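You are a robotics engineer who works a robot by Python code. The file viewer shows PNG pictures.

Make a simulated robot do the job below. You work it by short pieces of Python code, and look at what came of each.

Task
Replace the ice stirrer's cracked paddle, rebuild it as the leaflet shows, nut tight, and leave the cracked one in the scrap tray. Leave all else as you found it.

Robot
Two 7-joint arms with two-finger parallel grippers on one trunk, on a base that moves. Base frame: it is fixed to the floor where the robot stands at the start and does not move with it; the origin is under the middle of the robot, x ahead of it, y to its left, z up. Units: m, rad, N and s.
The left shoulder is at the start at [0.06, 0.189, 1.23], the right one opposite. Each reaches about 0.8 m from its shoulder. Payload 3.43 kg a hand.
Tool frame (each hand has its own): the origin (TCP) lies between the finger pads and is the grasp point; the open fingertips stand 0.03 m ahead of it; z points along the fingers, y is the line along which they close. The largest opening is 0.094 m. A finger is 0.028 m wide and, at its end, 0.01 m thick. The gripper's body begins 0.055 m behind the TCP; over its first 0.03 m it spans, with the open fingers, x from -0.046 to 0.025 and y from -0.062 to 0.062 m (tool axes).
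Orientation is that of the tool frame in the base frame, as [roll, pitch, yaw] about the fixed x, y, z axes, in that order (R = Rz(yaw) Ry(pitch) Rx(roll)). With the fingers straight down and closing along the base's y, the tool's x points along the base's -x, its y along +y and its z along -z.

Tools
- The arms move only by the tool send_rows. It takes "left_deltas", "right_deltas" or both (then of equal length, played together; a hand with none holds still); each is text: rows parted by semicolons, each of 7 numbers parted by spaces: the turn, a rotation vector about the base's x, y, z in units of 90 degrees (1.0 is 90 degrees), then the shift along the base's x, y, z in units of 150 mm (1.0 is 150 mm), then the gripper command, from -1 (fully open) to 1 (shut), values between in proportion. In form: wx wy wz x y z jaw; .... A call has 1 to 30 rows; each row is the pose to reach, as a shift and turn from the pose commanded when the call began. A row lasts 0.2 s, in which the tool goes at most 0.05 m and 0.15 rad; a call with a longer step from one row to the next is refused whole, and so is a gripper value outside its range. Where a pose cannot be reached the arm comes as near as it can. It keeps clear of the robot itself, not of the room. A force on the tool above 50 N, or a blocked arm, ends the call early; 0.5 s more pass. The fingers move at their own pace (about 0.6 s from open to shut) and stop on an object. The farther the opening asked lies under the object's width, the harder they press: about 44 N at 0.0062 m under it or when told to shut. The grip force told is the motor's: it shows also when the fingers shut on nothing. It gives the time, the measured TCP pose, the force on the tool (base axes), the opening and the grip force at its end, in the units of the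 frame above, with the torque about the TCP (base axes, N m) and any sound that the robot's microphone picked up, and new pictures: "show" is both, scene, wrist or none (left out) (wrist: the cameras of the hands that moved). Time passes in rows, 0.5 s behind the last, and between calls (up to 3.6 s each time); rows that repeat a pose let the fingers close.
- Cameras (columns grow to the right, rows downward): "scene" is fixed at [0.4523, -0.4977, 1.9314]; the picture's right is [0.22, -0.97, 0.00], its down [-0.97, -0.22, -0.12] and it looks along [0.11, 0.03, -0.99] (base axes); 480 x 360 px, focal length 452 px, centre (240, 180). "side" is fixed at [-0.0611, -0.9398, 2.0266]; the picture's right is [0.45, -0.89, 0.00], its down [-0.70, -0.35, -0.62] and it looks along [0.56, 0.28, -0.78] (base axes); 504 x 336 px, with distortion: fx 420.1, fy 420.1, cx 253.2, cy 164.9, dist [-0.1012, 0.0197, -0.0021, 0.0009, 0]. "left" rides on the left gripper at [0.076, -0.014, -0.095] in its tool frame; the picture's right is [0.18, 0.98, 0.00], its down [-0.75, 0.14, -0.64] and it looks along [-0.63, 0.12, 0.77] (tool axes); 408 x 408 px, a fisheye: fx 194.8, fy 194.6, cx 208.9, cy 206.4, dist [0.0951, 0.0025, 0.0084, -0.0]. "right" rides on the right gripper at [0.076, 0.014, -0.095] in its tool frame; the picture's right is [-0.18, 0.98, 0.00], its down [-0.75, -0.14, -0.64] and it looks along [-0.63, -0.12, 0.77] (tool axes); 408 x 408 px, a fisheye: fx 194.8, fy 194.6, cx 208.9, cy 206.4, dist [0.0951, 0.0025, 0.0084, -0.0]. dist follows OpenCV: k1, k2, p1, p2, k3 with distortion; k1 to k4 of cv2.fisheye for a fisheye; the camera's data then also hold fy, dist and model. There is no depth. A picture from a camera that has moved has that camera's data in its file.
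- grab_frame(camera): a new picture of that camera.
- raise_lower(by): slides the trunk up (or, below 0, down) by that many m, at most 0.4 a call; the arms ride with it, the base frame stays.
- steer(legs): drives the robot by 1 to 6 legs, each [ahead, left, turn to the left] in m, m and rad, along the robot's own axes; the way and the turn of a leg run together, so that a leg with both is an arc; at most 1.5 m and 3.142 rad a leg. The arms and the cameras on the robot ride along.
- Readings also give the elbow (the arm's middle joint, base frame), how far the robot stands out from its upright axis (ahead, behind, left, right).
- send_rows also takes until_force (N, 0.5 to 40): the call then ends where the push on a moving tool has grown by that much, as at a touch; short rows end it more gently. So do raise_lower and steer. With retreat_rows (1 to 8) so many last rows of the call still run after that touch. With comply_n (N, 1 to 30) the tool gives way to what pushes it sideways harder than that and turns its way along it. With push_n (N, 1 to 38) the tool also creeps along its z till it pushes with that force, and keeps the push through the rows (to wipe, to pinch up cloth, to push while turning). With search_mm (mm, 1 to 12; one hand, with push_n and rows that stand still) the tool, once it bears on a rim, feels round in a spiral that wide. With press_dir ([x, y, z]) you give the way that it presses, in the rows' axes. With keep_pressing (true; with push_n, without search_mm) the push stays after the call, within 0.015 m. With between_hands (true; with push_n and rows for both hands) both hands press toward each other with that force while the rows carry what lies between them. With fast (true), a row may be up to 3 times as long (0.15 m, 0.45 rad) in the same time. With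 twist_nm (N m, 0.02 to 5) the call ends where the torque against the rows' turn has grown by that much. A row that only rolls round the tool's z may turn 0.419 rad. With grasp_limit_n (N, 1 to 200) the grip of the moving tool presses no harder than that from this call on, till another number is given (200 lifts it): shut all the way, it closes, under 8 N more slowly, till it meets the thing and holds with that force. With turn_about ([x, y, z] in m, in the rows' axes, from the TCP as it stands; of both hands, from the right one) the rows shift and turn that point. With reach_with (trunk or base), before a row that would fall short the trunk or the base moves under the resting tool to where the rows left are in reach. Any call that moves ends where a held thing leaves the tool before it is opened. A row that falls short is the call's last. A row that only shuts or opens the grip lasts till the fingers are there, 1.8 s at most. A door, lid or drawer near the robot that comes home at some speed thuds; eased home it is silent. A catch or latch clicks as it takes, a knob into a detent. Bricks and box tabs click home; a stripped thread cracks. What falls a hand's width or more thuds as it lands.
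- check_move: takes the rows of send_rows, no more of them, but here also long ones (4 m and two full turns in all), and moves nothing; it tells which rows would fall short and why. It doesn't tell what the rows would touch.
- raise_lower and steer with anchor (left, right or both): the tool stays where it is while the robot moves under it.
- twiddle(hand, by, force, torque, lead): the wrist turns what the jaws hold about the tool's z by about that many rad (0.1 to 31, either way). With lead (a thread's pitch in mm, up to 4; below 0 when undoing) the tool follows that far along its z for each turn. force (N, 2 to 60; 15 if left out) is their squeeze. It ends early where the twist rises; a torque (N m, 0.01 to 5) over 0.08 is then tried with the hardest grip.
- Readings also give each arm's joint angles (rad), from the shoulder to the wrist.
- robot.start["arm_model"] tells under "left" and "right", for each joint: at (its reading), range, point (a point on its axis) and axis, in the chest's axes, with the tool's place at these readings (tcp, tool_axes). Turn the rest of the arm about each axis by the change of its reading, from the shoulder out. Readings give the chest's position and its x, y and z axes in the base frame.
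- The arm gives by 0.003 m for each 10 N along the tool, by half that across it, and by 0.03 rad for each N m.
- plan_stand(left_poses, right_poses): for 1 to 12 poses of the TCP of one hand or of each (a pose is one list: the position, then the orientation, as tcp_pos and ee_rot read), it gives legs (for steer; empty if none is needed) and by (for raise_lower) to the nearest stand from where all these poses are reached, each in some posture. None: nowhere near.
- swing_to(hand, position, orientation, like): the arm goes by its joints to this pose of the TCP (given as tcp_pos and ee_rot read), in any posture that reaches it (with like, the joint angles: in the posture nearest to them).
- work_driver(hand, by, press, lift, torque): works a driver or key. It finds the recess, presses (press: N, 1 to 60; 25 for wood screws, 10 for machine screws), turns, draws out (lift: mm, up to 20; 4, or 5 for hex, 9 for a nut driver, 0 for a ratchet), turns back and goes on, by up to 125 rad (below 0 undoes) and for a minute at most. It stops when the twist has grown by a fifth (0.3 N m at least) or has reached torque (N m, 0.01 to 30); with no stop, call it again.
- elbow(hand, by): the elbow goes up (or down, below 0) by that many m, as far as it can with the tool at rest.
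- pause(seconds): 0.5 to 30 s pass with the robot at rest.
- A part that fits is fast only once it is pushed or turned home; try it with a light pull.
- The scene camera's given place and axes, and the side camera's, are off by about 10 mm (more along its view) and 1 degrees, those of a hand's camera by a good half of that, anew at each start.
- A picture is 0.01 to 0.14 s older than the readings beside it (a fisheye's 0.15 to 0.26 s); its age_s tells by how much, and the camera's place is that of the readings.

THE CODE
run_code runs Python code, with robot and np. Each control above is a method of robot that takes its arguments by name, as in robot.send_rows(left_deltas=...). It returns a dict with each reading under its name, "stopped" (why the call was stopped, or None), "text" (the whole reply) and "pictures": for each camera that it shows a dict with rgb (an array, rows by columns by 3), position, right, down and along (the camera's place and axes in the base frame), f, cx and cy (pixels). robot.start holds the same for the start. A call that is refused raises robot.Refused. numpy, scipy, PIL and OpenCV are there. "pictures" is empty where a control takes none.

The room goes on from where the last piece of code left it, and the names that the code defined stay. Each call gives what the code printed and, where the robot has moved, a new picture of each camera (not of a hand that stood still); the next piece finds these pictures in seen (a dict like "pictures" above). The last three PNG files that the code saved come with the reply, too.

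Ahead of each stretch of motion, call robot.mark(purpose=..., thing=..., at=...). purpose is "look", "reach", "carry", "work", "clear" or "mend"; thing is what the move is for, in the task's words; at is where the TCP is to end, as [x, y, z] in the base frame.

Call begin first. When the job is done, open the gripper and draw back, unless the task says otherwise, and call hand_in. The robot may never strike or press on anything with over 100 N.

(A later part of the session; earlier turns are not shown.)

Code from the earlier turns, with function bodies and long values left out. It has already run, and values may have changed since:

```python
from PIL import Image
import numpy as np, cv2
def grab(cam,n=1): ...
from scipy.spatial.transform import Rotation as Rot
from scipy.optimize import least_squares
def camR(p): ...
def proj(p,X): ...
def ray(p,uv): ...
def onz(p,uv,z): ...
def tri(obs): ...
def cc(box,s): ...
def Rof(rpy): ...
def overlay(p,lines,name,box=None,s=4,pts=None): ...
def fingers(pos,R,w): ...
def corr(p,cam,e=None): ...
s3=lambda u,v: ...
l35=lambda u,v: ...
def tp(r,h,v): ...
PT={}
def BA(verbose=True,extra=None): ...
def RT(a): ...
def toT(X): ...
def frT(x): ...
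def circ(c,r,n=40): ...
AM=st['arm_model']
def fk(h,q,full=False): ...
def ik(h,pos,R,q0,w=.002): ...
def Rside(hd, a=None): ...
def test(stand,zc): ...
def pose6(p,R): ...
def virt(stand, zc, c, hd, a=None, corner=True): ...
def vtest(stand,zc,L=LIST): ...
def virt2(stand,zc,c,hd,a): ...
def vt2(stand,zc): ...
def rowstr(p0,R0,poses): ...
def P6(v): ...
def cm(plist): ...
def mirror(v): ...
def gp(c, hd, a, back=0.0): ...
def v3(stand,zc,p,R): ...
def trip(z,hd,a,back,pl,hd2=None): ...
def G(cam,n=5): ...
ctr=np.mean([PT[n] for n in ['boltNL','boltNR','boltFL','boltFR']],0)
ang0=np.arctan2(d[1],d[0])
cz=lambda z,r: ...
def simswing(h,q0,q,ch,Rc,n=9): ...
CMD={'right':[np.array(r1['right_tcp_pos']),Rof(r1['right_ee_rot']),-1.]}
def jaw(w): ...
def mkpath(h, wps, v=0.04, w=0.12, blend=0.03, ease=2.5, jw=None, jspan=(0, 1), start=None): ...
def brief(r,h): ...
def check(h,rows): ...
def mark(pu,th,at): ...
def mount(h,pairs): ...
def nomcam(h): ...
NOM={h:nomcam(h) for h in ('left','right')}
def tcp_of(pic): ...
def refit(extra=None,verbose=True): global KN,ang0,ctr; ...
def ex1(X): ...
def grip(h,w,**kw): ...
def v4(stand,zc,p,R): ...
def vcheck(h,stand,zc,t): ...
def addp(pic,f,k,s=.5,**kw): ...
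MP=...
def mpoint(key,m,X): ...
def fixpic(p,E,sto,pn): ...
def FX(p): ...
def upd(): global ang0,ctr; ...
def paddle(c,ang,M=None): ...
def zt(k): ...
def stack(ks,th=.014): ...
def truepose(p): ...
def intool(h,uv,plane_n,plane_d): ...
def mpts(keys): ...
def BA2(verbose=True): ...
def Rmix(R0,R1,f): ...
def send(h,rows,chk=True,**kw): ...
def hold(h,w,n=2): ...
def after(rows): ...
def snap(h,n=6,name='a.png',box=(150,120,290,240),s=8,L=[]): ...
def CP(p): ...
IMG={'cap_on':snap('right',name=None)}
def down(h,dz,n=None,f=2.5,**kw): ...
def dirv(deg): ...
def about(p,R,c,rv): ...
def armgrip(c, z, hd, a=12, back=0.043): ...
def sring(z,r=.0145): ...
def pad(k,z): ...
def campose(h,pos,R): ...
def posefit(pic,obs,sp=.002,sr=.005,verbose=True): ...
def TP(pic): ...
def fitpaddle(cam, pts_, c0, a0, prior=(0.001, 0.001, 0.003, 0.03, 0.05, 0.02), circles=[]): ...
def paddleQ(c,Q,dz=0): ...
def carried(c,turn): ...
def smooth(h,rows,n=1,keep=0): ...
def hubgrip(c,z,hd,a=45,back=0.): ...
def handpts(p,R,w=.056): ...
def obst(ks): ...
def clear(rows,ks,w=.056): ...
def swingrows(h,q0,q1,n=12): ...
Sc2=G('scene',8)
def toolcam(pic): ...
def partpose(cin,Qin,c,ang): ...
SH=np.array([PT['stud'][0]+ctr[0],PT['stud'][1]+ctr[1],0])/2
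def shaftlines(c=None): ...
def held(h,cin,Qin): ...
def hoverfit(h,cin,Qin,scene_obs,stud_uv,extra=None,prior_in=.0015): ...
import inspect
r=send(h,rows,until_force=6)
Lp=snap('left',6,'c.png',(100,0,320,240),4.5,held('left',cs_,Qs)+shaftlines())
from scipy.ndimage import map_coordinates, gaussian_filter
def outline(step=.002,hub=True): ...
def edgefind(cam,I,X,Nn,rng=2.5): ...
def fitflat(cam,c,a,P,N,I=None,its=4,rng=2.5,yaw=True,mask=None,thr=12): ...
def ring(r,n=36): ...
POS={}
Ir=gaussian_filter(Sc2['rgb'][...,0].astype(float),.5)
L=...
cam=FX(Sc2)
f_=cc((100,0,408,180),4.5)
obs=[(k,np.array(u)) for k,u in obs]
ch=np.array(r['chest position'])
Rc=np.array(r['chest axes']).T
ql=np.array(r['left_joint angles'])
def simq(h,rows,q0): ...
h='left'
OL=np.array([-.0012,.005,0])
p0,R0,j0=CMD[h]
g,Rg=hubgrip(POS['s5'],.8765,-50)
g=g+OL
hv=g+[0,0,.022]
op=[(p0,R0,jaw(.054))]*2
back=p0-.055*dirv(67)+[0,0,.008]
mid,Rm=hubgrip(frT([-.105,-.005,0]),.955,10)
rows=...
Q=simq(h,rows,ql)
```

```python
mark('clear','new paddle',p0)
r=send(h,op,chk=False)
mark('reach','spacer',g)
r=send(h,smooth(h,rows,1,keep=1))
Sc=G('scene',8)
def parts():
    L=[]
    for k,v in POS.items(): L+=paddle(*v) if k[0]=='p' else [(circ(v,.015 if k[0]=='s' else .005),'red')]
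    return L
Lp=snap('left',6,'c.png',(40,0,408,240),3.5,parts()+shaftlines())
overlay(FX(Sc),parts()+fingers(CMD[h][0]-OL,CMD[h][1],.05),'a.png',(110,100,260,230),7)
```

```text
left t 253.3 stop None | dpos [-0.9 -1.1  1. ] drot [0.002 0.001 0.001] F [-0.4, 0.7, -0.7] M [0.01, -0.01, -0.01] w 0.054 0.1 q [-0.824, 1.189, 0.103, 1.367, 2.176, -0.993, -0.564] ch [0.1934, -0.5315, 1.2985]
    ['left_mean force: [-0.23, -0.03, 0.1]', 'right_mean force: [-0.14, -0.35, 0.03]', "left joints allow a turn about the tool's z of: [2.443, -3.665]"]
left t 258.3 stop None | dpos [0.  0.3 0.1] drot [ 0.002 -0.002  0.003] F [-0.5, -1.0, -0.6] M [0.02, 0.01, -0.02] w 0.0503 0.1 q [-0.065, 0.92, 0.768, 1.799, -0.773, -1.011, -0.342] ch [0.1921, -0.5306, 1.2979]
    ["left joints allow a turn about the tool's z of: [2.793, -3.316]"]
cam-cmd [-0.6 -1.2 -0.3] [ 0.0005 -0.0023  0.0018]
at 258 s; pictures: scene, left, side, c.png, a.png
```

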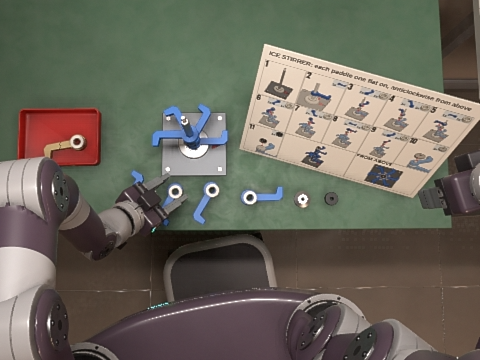

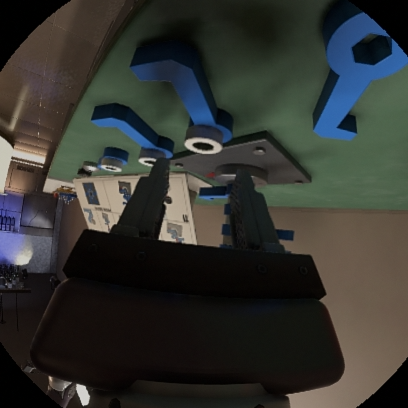

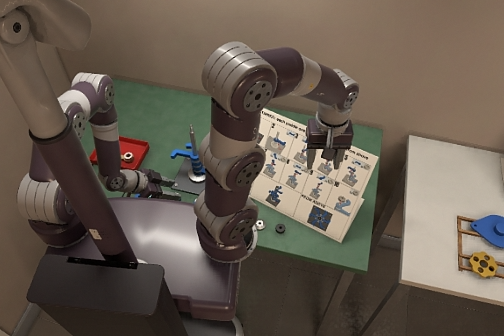

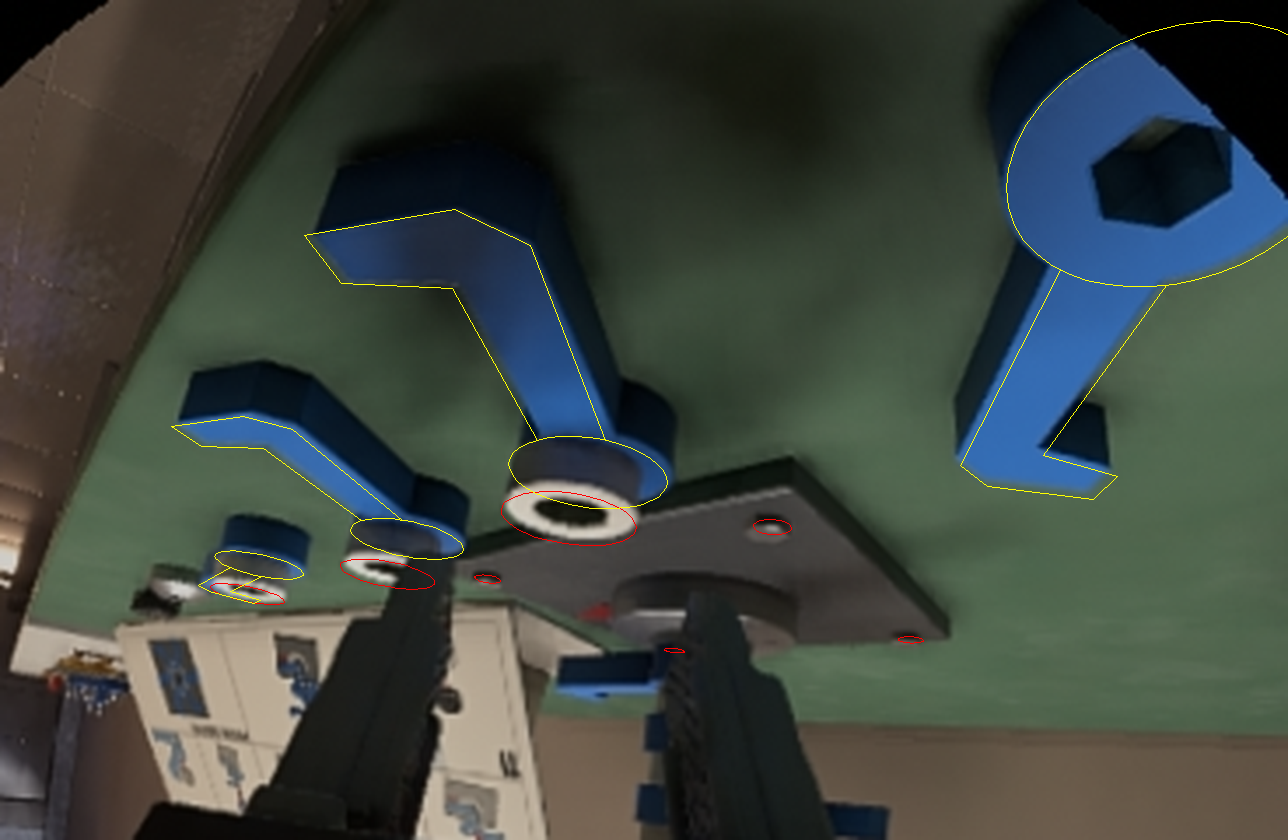

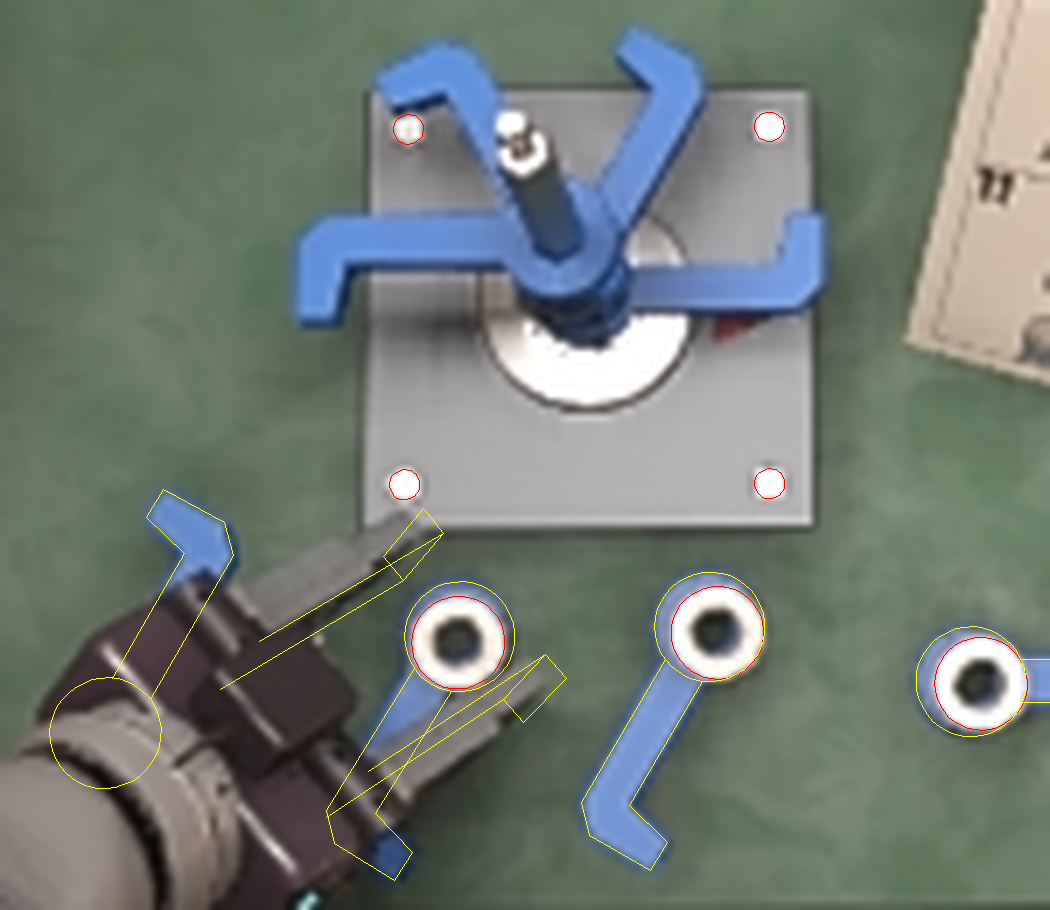

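```python
def edgepose(pic,items,sp=.004,sr=.006,its=5,rng=5,thr=3,verbose=True):
    # items: list of (X,N) world edge points (bright inside in the blue channel)
    h=pic['cam']; p0,R0=pic['cmd']; I=gaussian_filter(pic['rgb'][...,2].astype(float),.6); x=np.zeros(6)
    X=np.vstack([a for a,b in items]); N=np.vstack([b for a,b in items])
    cp=lambda x:campose(h,p0+x[:3],Rot.from_rotvec(x[3:]).as_matrix()@R0)
    for it in range(its):
        cam=cp(x); u=proj(cam,X); e,nn,g=edgefind(cam,I,X,N,max(1.5,rng*.6**it)); ok=(g>thr)&(np.hypot(u[:,0]-204,u[:,1]-204)<225)&(u.min(1)>4)&(u.max(1)<404)
        f=lambda x:np.r_[((proj(cp(x),X)-e)*nn).sum(1)[ok]/1.0,x[:3]/sp,x[3:]/sr]
        s=least_squares(f,x,x_scale=.01,loss='soft_l1',f_scale=.5); x=s.x
    sd_=np.sqrt(np.diag(np.linalg.inv(s.jac.T@s.jac)))
    if verbose: print('true-cmd mm',np.round(x[:3]*1000,1),'+-',np.round(sd_[:3]*1000,1),'rot',np.round(x[3:],4),'med res %.2f'%np.median(np.abs(s.fun[:-6])),ok.sum())
    pic['true']=(p0+x[:3],Rot.from_rotvec(x[3:]).as_matrix()@R0); return x
def item(k,hub=False):
    c,a=POS[k]; P,N=outline(hub=hub); return P@RT(a).T+c,N@RT(a).T
x=edgepose(Lp,[item('p5'),item('p6'),item('p8',True)])
overlay(TP(Lp),parts()+[(circ(POS['s5']-[0,0,.012],.015),'cyan')],'c.png',(60,30,260,190),7)
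```

```text
true-cmd mm [-1.9  0.5  2.2] +- [0.2 0.1 0.1] rot [ 0.0021 -0.0093  0.0043] med res 0.30 236
at 258 s; pictures: c.png
```

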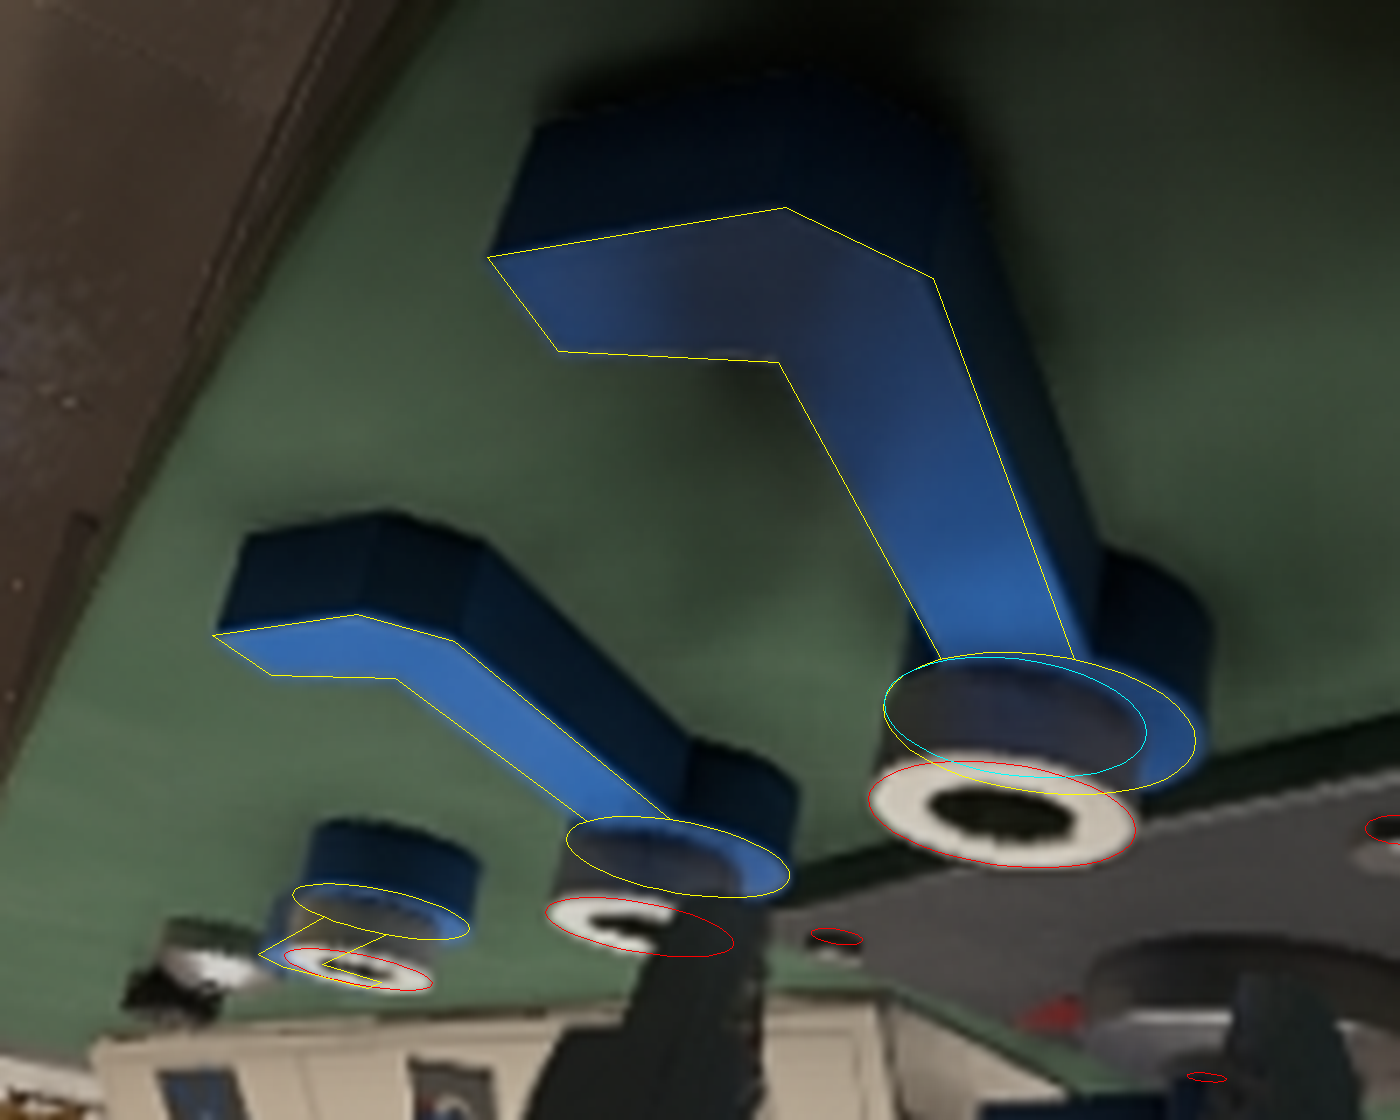

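```python
def edgepose(pic,items,pts=[],sp=.004,sr=.006,its=5,rng=5,thr=3,verbose=True,wp=3.):
    h=pic['cam']; p0,R0=pic['cmd']; I=gaussian_filter(pic['rgb'][...,2].astype(float),.6); x=np.zeros(6)
    X=np.vstack([a for a,b in items]); N=np.vstack([b for a,b in items])
    cp=lambda x:campose(h,p0+x[:3],Rot.from_rotvec(x[3:]).as_matrix()@R0)
    for it in range(its):
        cam=cp(x); u=proj(cam,X); e,nn,g=edgefind(cam,I,X,N,max(1.5,rng*.6**it)); ok=(g>thr)&(np.hypot(u[:,0]-204,u[:,1]-204)<225)&(u.min(1)>4)&(u.max(1)<404)
        def f(x):
            c=cp(x); r=[((proj(c,X)-e)*nn).sum(1)[ok]/1.5]
            for P,uv in pts: r.append((proj(c,P)[0]-uv)*wp)
            return np.r_[np.concatenate(r),x[:3]/sp,x[3:]/sr]
        s=least_squares(f,x,x_scale=.01,loss='soft_l1',f_scale=1.); x=s.x
    sd_=np.sqrt(np.diag(np.linalg.inv(s.jac.T@s.jac)))
    if verbose: print('true-cmd mm',np.round(x[:3]*1000,1),'+-',np.round(sd_[:3]*1000,1),'rot',np.round(x[3:],4),'med res %.2f'%(1.5*np.median(np.abs(s.fun[:-6]))),ok.sum(),np.round(s.fun[-6-2*len(pts):-6]/wp,1))
    pic['true']=(p0+x[:3],Rot.from_rotvec(x[3:]).as_matrix()@R0); return x
f_=cc((60,30,260,190),7); g_=cc((40,0,408,240),3.5)
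pts=[(POS['s5'],f_(1001,813)),(POS['s7'],f_(357,968)),(mpoint('boltNR',MP,PT),f_(838,951)),(mpoint('boltNL',MP,PT),g_(770,535)),(mpoint('boltFL',MP,PT),g_(908,643))]
x=edgepose(Lp,[item('p5'),item('p6'),item('p8',True)],pts)
im1=overlay(FX(Sc),fingers(*Lp['true'],.0503),None,(135,165,200,220),11); im2=overlay(FX(Sc),[],None,(135,165,200,220),11)
W=Image.new('RGB',(im1.width*2,im1.height)); W.paste(im1,(0,0)); W.paste(im2,(im1.width,0)); W.save('a.png')
overlay(TP(Lp),parts()+fingers(*Lp['true'],.0503),'c.png',(120,100,290,230),8)
```

```text
true-cmd mm [-1.7  0.5  2.1] +- [0.2 0.2 0.1] rot [ 0.0032 -0.0003  0.0035] med res 0.40 236 [ 0.1  1.2  0.3  0.8 -0.2 -0.7 -0.  -2.8  0.1 -1.5]
at 258 s; pictures: a.png, c.png
```

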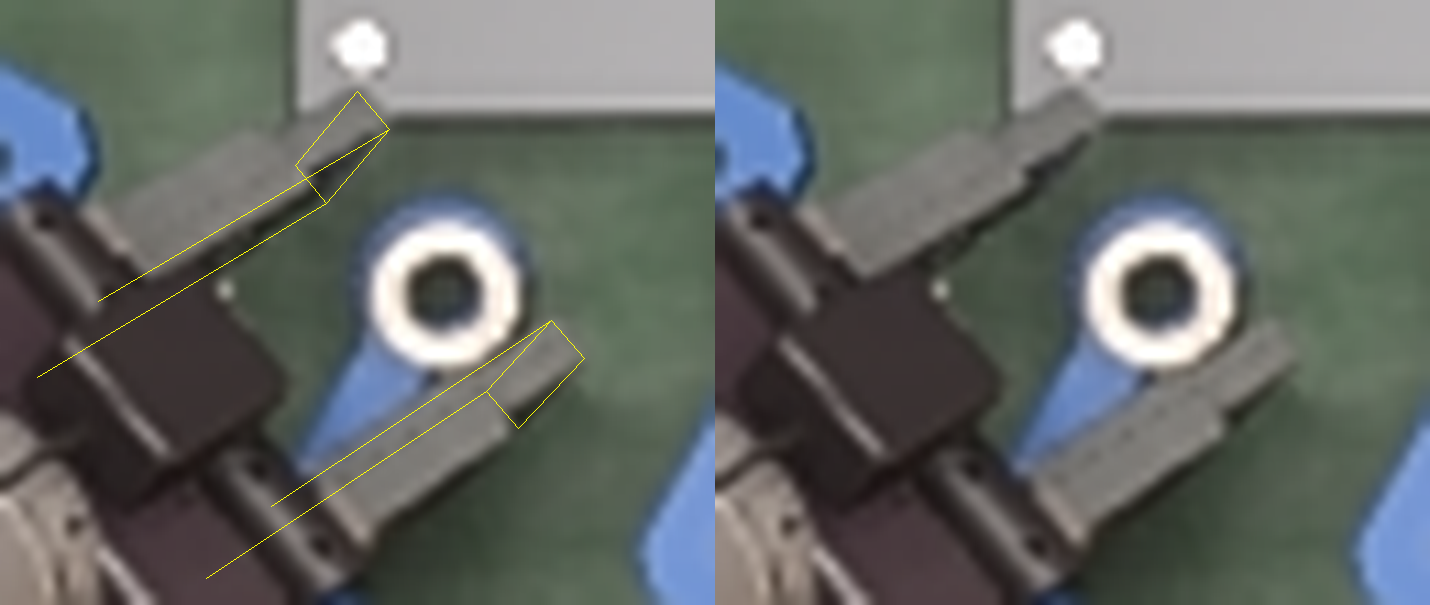

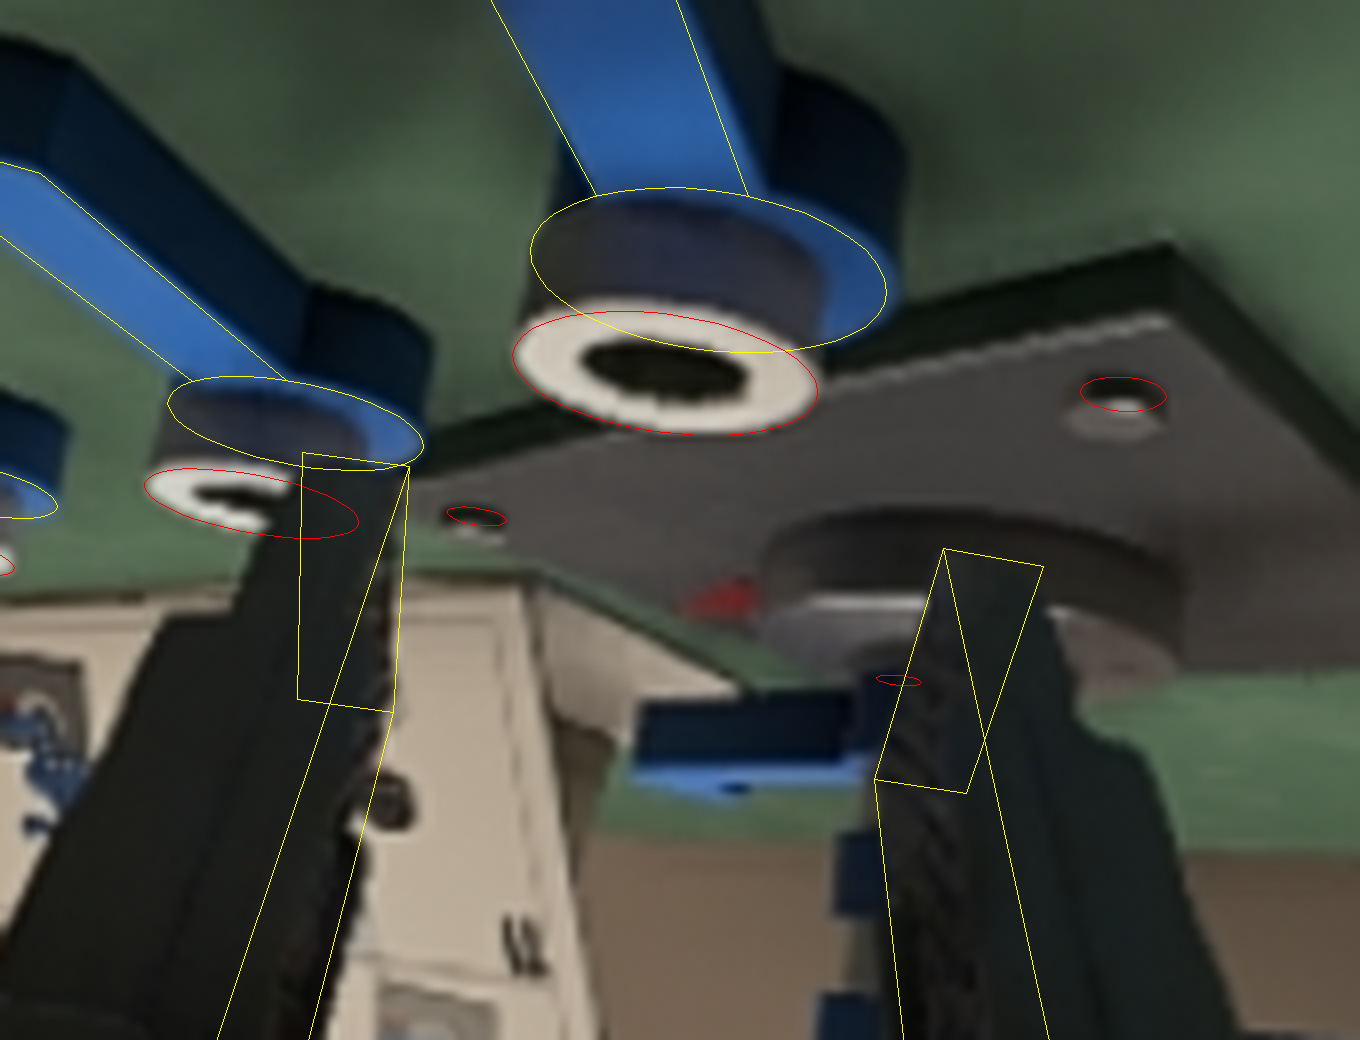

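```python
OLt=-np.array([-.0017,.0005,.0021])   # command = model + OLt  (table, heading -50)
g,Rg=hubgrip(POS['s5'],.8762,-50); gm=g.copy(); g=g+OLt
p0=CMD[h][0]
rows=mkpath(h,[(g+[0,0,.008],Rg,.012),(g,Rg,.006)],ease=1.5,blend=.006,jw=jaw(.042))
rows+=[(g,Rg,jaw(.024))]*3
mark('reach','spacer',g)
r=send(h,rows)
Lp=snap('left',6,None); Lp['true']=(gm,Rg); IMG['s_a_tab']=Lp
overlay(TP(Lp),parts()+fingers(gm,Rg,r['left_gripper_width']),'c.png',(140,110,270,220),9)
Sc=G('scene',8); overlay(FX(Sc),parts()+fingers(gm,Rg,r['left_gripper_width']),'a.png',(135,165,200,220),11)
ql=np.array(r['left_joint angles'])
gh,_=hubgrip(SH,1.132,-50)
rows=mkpath(h,[(g+[0,0,.03],Rg,.02),(g+[0,0,.28],Rg,.045),(gh+[0,0,.012],Rg,.04),(gh,Rg,.012)],blend=[.01,.07,.01])
Q=simq(h,rows,ql); print(len(rows),np.round(Q[::2],2),clear(rows,[1,2,3,4],.03),check(h,rows))
```

```text
left t 260.5 stop None | dpos [-0.3 -2.1 -0.6] drot [-0.001  0.003  0.003] F [-1.2, 0.0, 0.2] M [0.01, 0.01, 0.01] w 0.0285 26.7 q [-0.096, 1.004, 0.768, 1.717, -0.749, -1.014, -0.332] ch [0.1921, -0.5305, 1.2979]
    ['left_mean force: [0.05, -0.24, -0.16]', 'right_mean force: [-0.2, 0.19, -0.1]', "left joints allow a turn about the tool's z of: [2.793, -3.316]"]
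cam-cmd [-0.3 -0.4  0.3] [-0.001   0.0016  0.0022]
13 [[-0.09  1.    0.77  1.72 -0.76 -1.01 -0.33  0.  ]
 [-0.09  0.87  0.76  1.84 -0.76 -1.   -0.32  0.  ]
 [-0.09  0.57  0.68  2.11 -0.82 -0.92 -0.22  0.01]
 [-0.09  0.3   0.49  2.34 -0.98 -0.78  0.02  0.01]
 [-0.16  0.26  0.26  2.31 -1.21 -0.63  0.42  0.02]
 [-0.24  0.45  0.18  2.08 -1.29 -0.57  0.6   0.01]
 [-0.24  0.47  0.2   2.07 -1.25 -0.57  0.55  0.  ]] [73, 73, 75, 66, 79, 88, 88, 89, 73, 46, 34, 28, 26] True
at 261 s; pictures: scene, left, side, c.png, a.png
```

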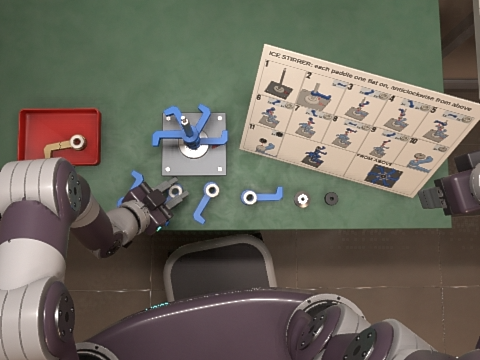

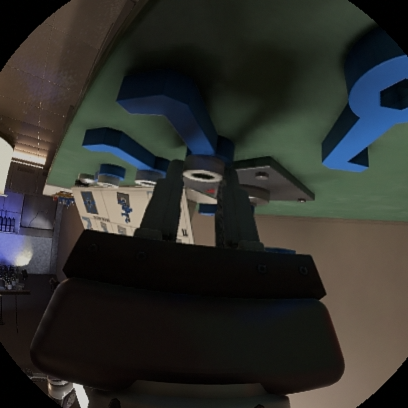

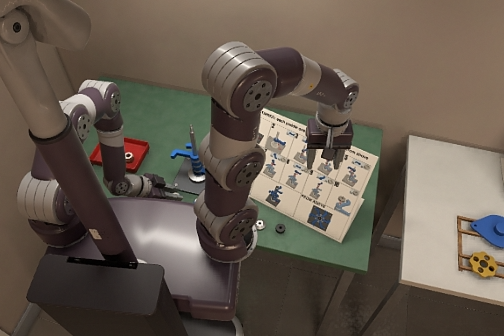

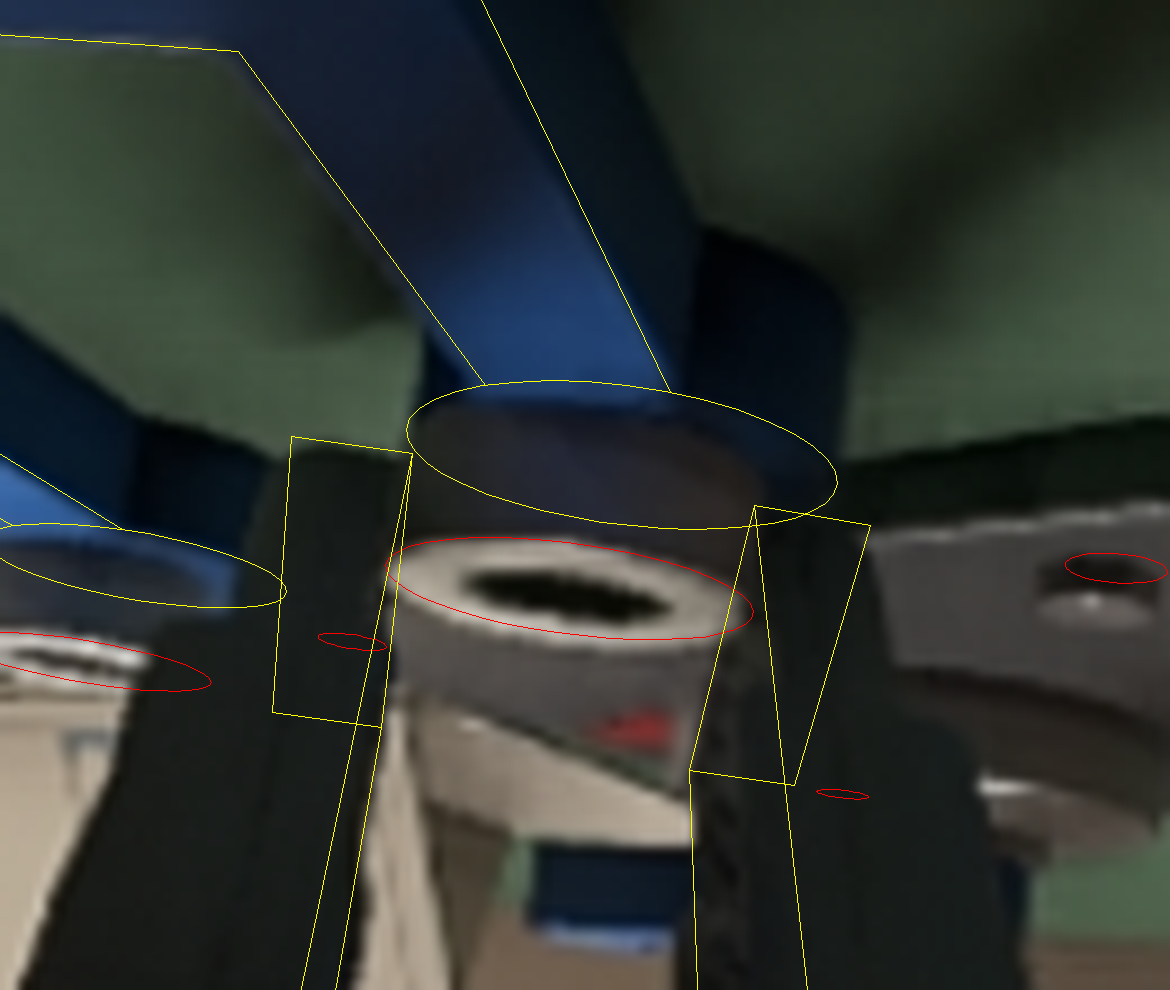

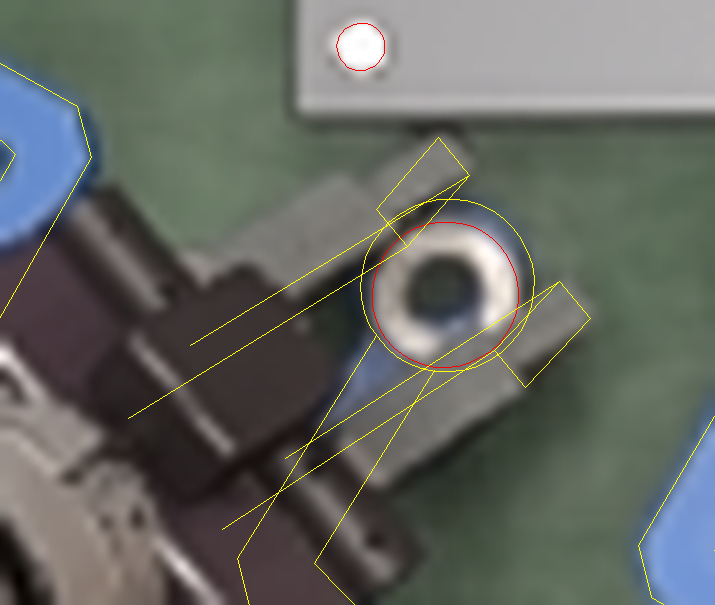

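```python
cin=Rg.T@(POS['s5']+[0,0,.0005]-gm); cin[1]=0; print(cin)
rows=mkpath(h,[(g+[0,0,.03],Rg,.02),(g+[0.01,0,.25],Rg,.042),(gh+[0,0,.016],Rg,.035),(gh,Rg,.012)],blend=[.01,.09,.012])
print(len(rows),[np.round(toT(p+R@cin),3).tolist() for p,R,j in rows[-7:]])
mark('carry','spacer',gh)
r=send(h,smooth(h,rows,1))
def ringheld(h,cin,p=None,R=None,r=.015,th=.012):
    p,R=(CMD[h][0],CMD[h][1]) if p is None else (p,R); c=p+R@cin
    return [circ(c,r),circ(c,.0086),(circ(c-[0,0,th],r),'cyan')]
Sc=G('scene',8); Lp=snap('left',6,'c.png',(160,100,250,200),10,ringheld(h,cin)+shaftlines())
overlay(FX(Sc),ringheld(h,cin)+shaftlines()[:3]+fingers(*CMD[h][:2],.0285),'a.png',(160,95,210,140),20)
```

```text
[0.0067 0.     0.0227]
14 [[-0.097, 0.035, 1.113], [-0.074, 0.027, 1.137], [-0.046, 0.017, 1.148], [-0.016, 0.006, 1.155], [0.0, 0.0, 1.151], [0.0, 0.0, 1.145], [0.0, 0.0, 1.142]]
left t 263.6 stop None | dpos [-0.8 -2.1  1.5] drot [-0.002  0.004  0.002] F [-0.2, -0.6, -0.8] M [0.0, -0.02, 0.02] w 0.0284 26.8 q [-0.244, 0.449, 0.218, 2.065, -1.262, -0.567, 0.571] ch [0.1921, -0.5308, 1.2979]
    ["left joints allow a turn about the tool's z of: [4.363, -2.443]"]
cam-cmd [-1.1 -2.3  0.8] [-0.0003  0.0058  0.0023]
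at 264 s; pictures: scene, left, side, c.png, a.png
```

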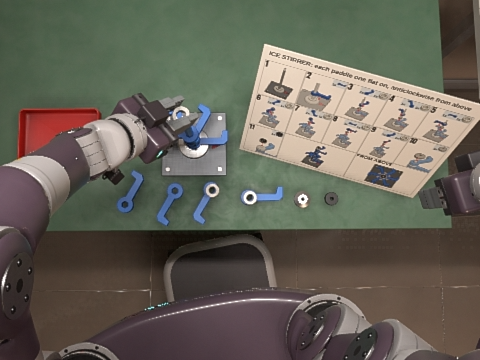

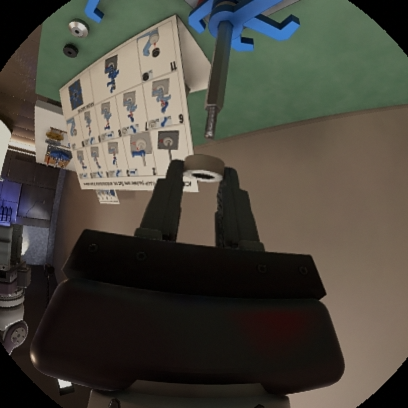

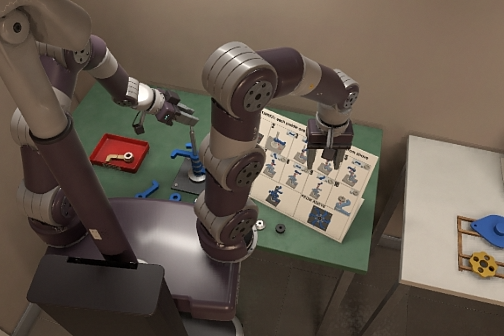

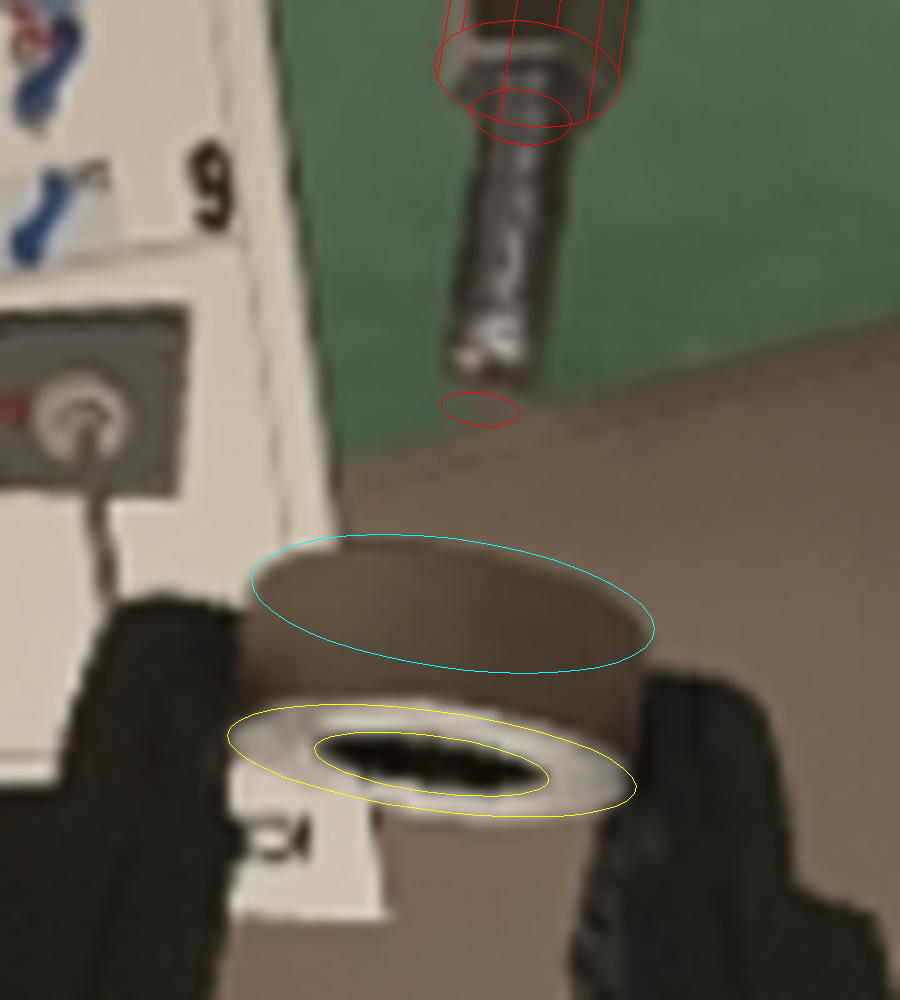

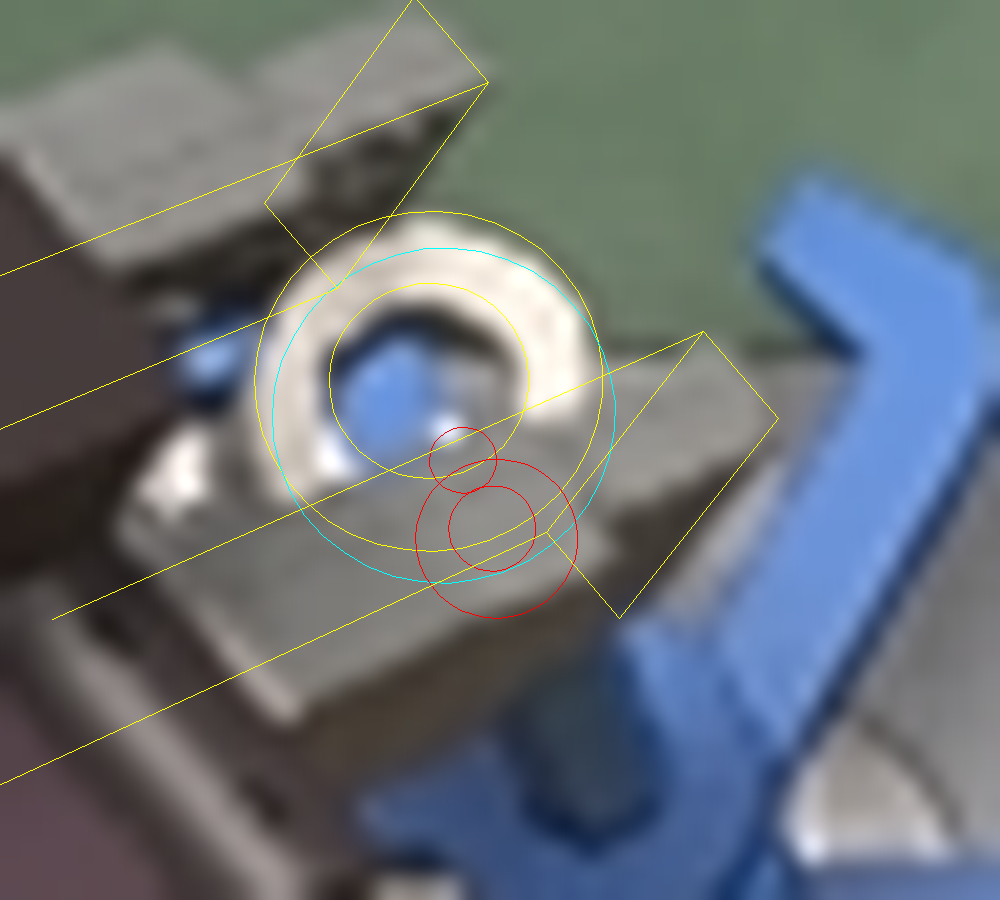

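```python
def ringscene(cam,c0,ro=.015,ri=.0086,arc=None,chn=0,thr=12,verbose=True):
    # centre of a bright ring at height c0[2]; arc: table degrees of the unhidden part
    I=gaussian_filter(cam['rgb'][...,chn].astype(float),.4); t=ang0+np.radians(np.arange(arc[0],arc[1]+1,6)); N=np.stack([np.cos(t),np.sin(t),0*t],1); c=np.array(c0,float)
    P=np.vstack([N*ro]+([N*ri] if ri else [])); Nn=np.vstack([N]+([-N] if ri else []))
    for it in range(4):
        e,nn,g=edgefind(cam,I,P+c,Nn,1.6 if it<2 else 1.); ok=g>thr
        f=lambda x:np.r_[(((proj(cam,P+c+[x[0],x[1],0])-e)*nn).sum(1)+x[2])[ok],x[2]*.5]
        s=least_squares(f,np.zeros(3),x_scale=[.001,.001,1],loss='soft_l1',f_scale=.2); c=c+[s.x[0],s.x[1],0]
    if verbose: print('ring T',np.round(toT(c)*1000,1),'rms %.2f'%np.sqrt(np.mean(s.fun**2)),ok.sum(),'bias %.2f'%s.x[2])
    return c
def shaftedges(pic,pose,zs,r=.0038,rng=2.2):
    # lateral offset (mm, along the tool's y) of the stud's silhouette against the model, per height
    cam=campose(pic['cam'],*pose); rgb=pic['rgb'].astype(float); I=[gaussian_filter(rgb[...,k],.5) for k in range(3)]; y=pose[1][:,1]; out=[]
    for z in zs:
        s=np.arange(-r-.003,r+.003,.0001); u=proj(cam,SH+[0,0,z]+s[:,None]*y)
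        V=np.stack([map_coordinates(i,[u[:,1]-.5,u[:,0]-.5],order=3) for i in I],1); g=np.linalg.norm(np.gradient(V,axis=0),axis=1)
        a=np.abs(s+r)<rng/1000; b=np.abs(s-r)<rng/1000
        l,r_=s[a][g[a].argmax()],s[b][g[b].argmax()]; out.append([z,(l+r_)*500,(r_-l)*1000])
    return np.array(out)
c0=CMD[h][0]+CMD[h][1]@cin
cR=ringscene(FX(Sc),c0,arc=(-75,135))
print(np.round(shaftedges(Lp,CMD[h][:2],np.arange(1.092,1.109,.003)),3)); print(np.round(shaftedges(Lp,CMD[h][:2],np.arange(1.02,1.08,.01),r=.0074),3))
print(toT(CMD[h][1][:,1]+[ctr[0],ctr[1],0]))
cam=FX(Sc2); I=Sc2['rgb'].astype(float)
o=fitflat(cam,SH+[0,0,1.114],0,*ring(.0035,24),I=gaussian_filter(I[...,0],.4),yaw=False,rng=1.2,mask=lambda X:(X-SH)@dirv(20)>-.002); print('stud in scene',toT(o[0])*1000,o[2:])
overlay(cam,shaftlines()[:3],'a.png',(175,110,195,130),40)
hoverfit(h,cin,Rg.T,[((0,0,0),proj(FX(Sc),cR)[0])],np.array(cc((160,100),10)(487,385)))
```

```text
ring T [  -1.3    0.5 1142.3] rms 0.21 72 bias 0.02
[[ 1.092 -0.75   4.7  ]
 [ 1.095 -0.75   5.3  ]
 [ 1.098  0.55   7.7  ]
 [ 1.101 -0.85   5.1  ]
 [ 1.104 -0.95   5.1  ]
 [ 1.107  0.3    4.   ]]
[[ 1.02  1.6  14.  ]
 [ 1.03  1.65 13.7 ]
 [ 1.04  0.85 15.3 ]
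 [ 1.05  1.1  14.8 ]
 [ 1.06  0.85 15.3 ]
 [ 1.07  1.45 13.5 ]
 [ 1.08  1.5  13.4 ]]
[ 0.766   0.6428 -0.    ]
stud in scene [   0.5796    0.4128 1114.    ] (0.07569709486758872, 18, np.float64(0.05648861514246891))
hand [-0.8 -0.3  2.1] yaw deg 0.0 inhand -0.9 part-axis mm [-1.5  0.3] z 1.1444 res [-0.6 -1.1  0.8  0.7]
at 264 s; pictures: a.png
```

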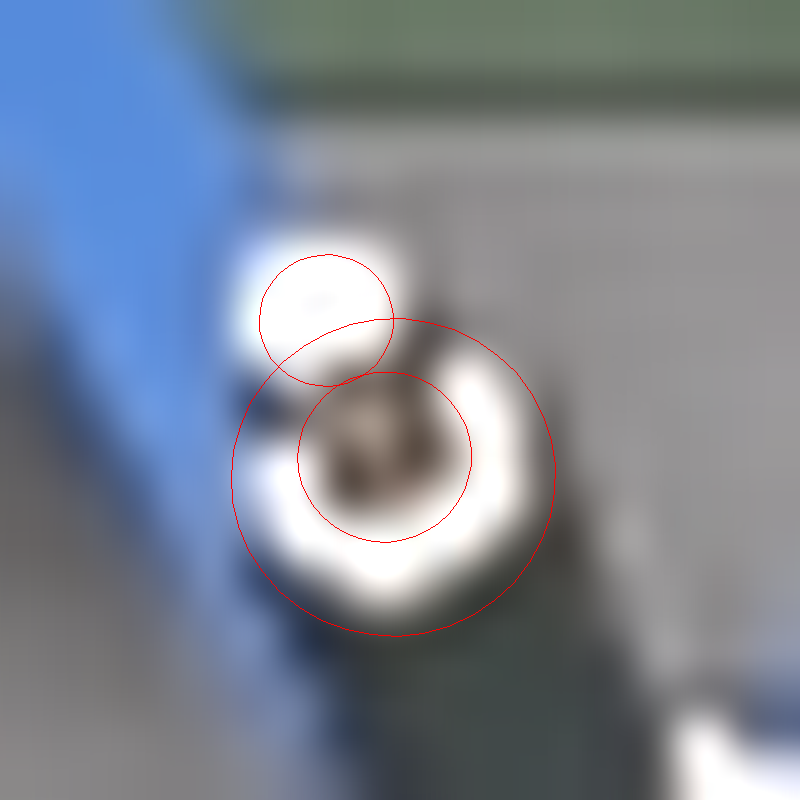

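```python
SHs=frT([.0008,.00045,0])   # shaft as the scene camera sees it
corr_=.001*dirv(40)+.0014*dirv(-50)
p0=CMD[h][0].copy(); pin=p0+corr_+[0,0,-.028]
rows=mkpath(h,[(p0+corr_+[0,0,-.010],Rg,.008),(pin,Rg,.008)],ease=1.5,blend=.004)
mark('carry','spacer',pin-[0,0,.122])
r=send(h,rows,chk=False,until_force=6)
Sc=G('scene',8); Lp=snap('left',6,'c.png',(160,100,250,200),10,ringheld(h,cin)+shaftlines())
overlay(FX(Sc),[],'a.png',(170,105,200,135),30)
cR=ringscene(FX(Sc),CMD[h][0]+CMD[h][1]@cin,arc=(-75,135))
print(np.round(shaftedges(Lp,CMD[h][:2],np.arange(1.02,1.085,.01),r=.0074),3))
```

```text
left t 265.4 stop None | dpos [-0.2 -0.4  2. ] drot [-0.001  0.003  0.003] F [0.2, 0.1, -0.1] M [0.03, 0.0, 0.02] w 0.0284 26.4 q [-0.244, 0.508, 0.274, 2.018, -1.164, -0.592, 0.456] ch [0.1922, -0.5307, 1.2979]
    ["left joints allow a turn about the tool's z of: [4.189, -2.618]"]
cam-cmd [ 0.4 -0.3  1.3] [-0.0008  0.0036  0.002 ]
ring T [   1.7    0.3 1114.3] rms 0.22 72 bias 0.01
[[ 1.02 -0.6  17.  ]
 [ 1.03  0.25 14.5 ]
 [ 1.04 -0.05 15.1 ]
 [ 1.05  0.6  14.2 ]
 [ 1.06  0.45 13.7 ]
 [ 1.07  0.5  14.  ]
 [ 1.08  0.75 13.9 ]]
at 265 s; pictures: scene, left, side, c.png, a.png
```

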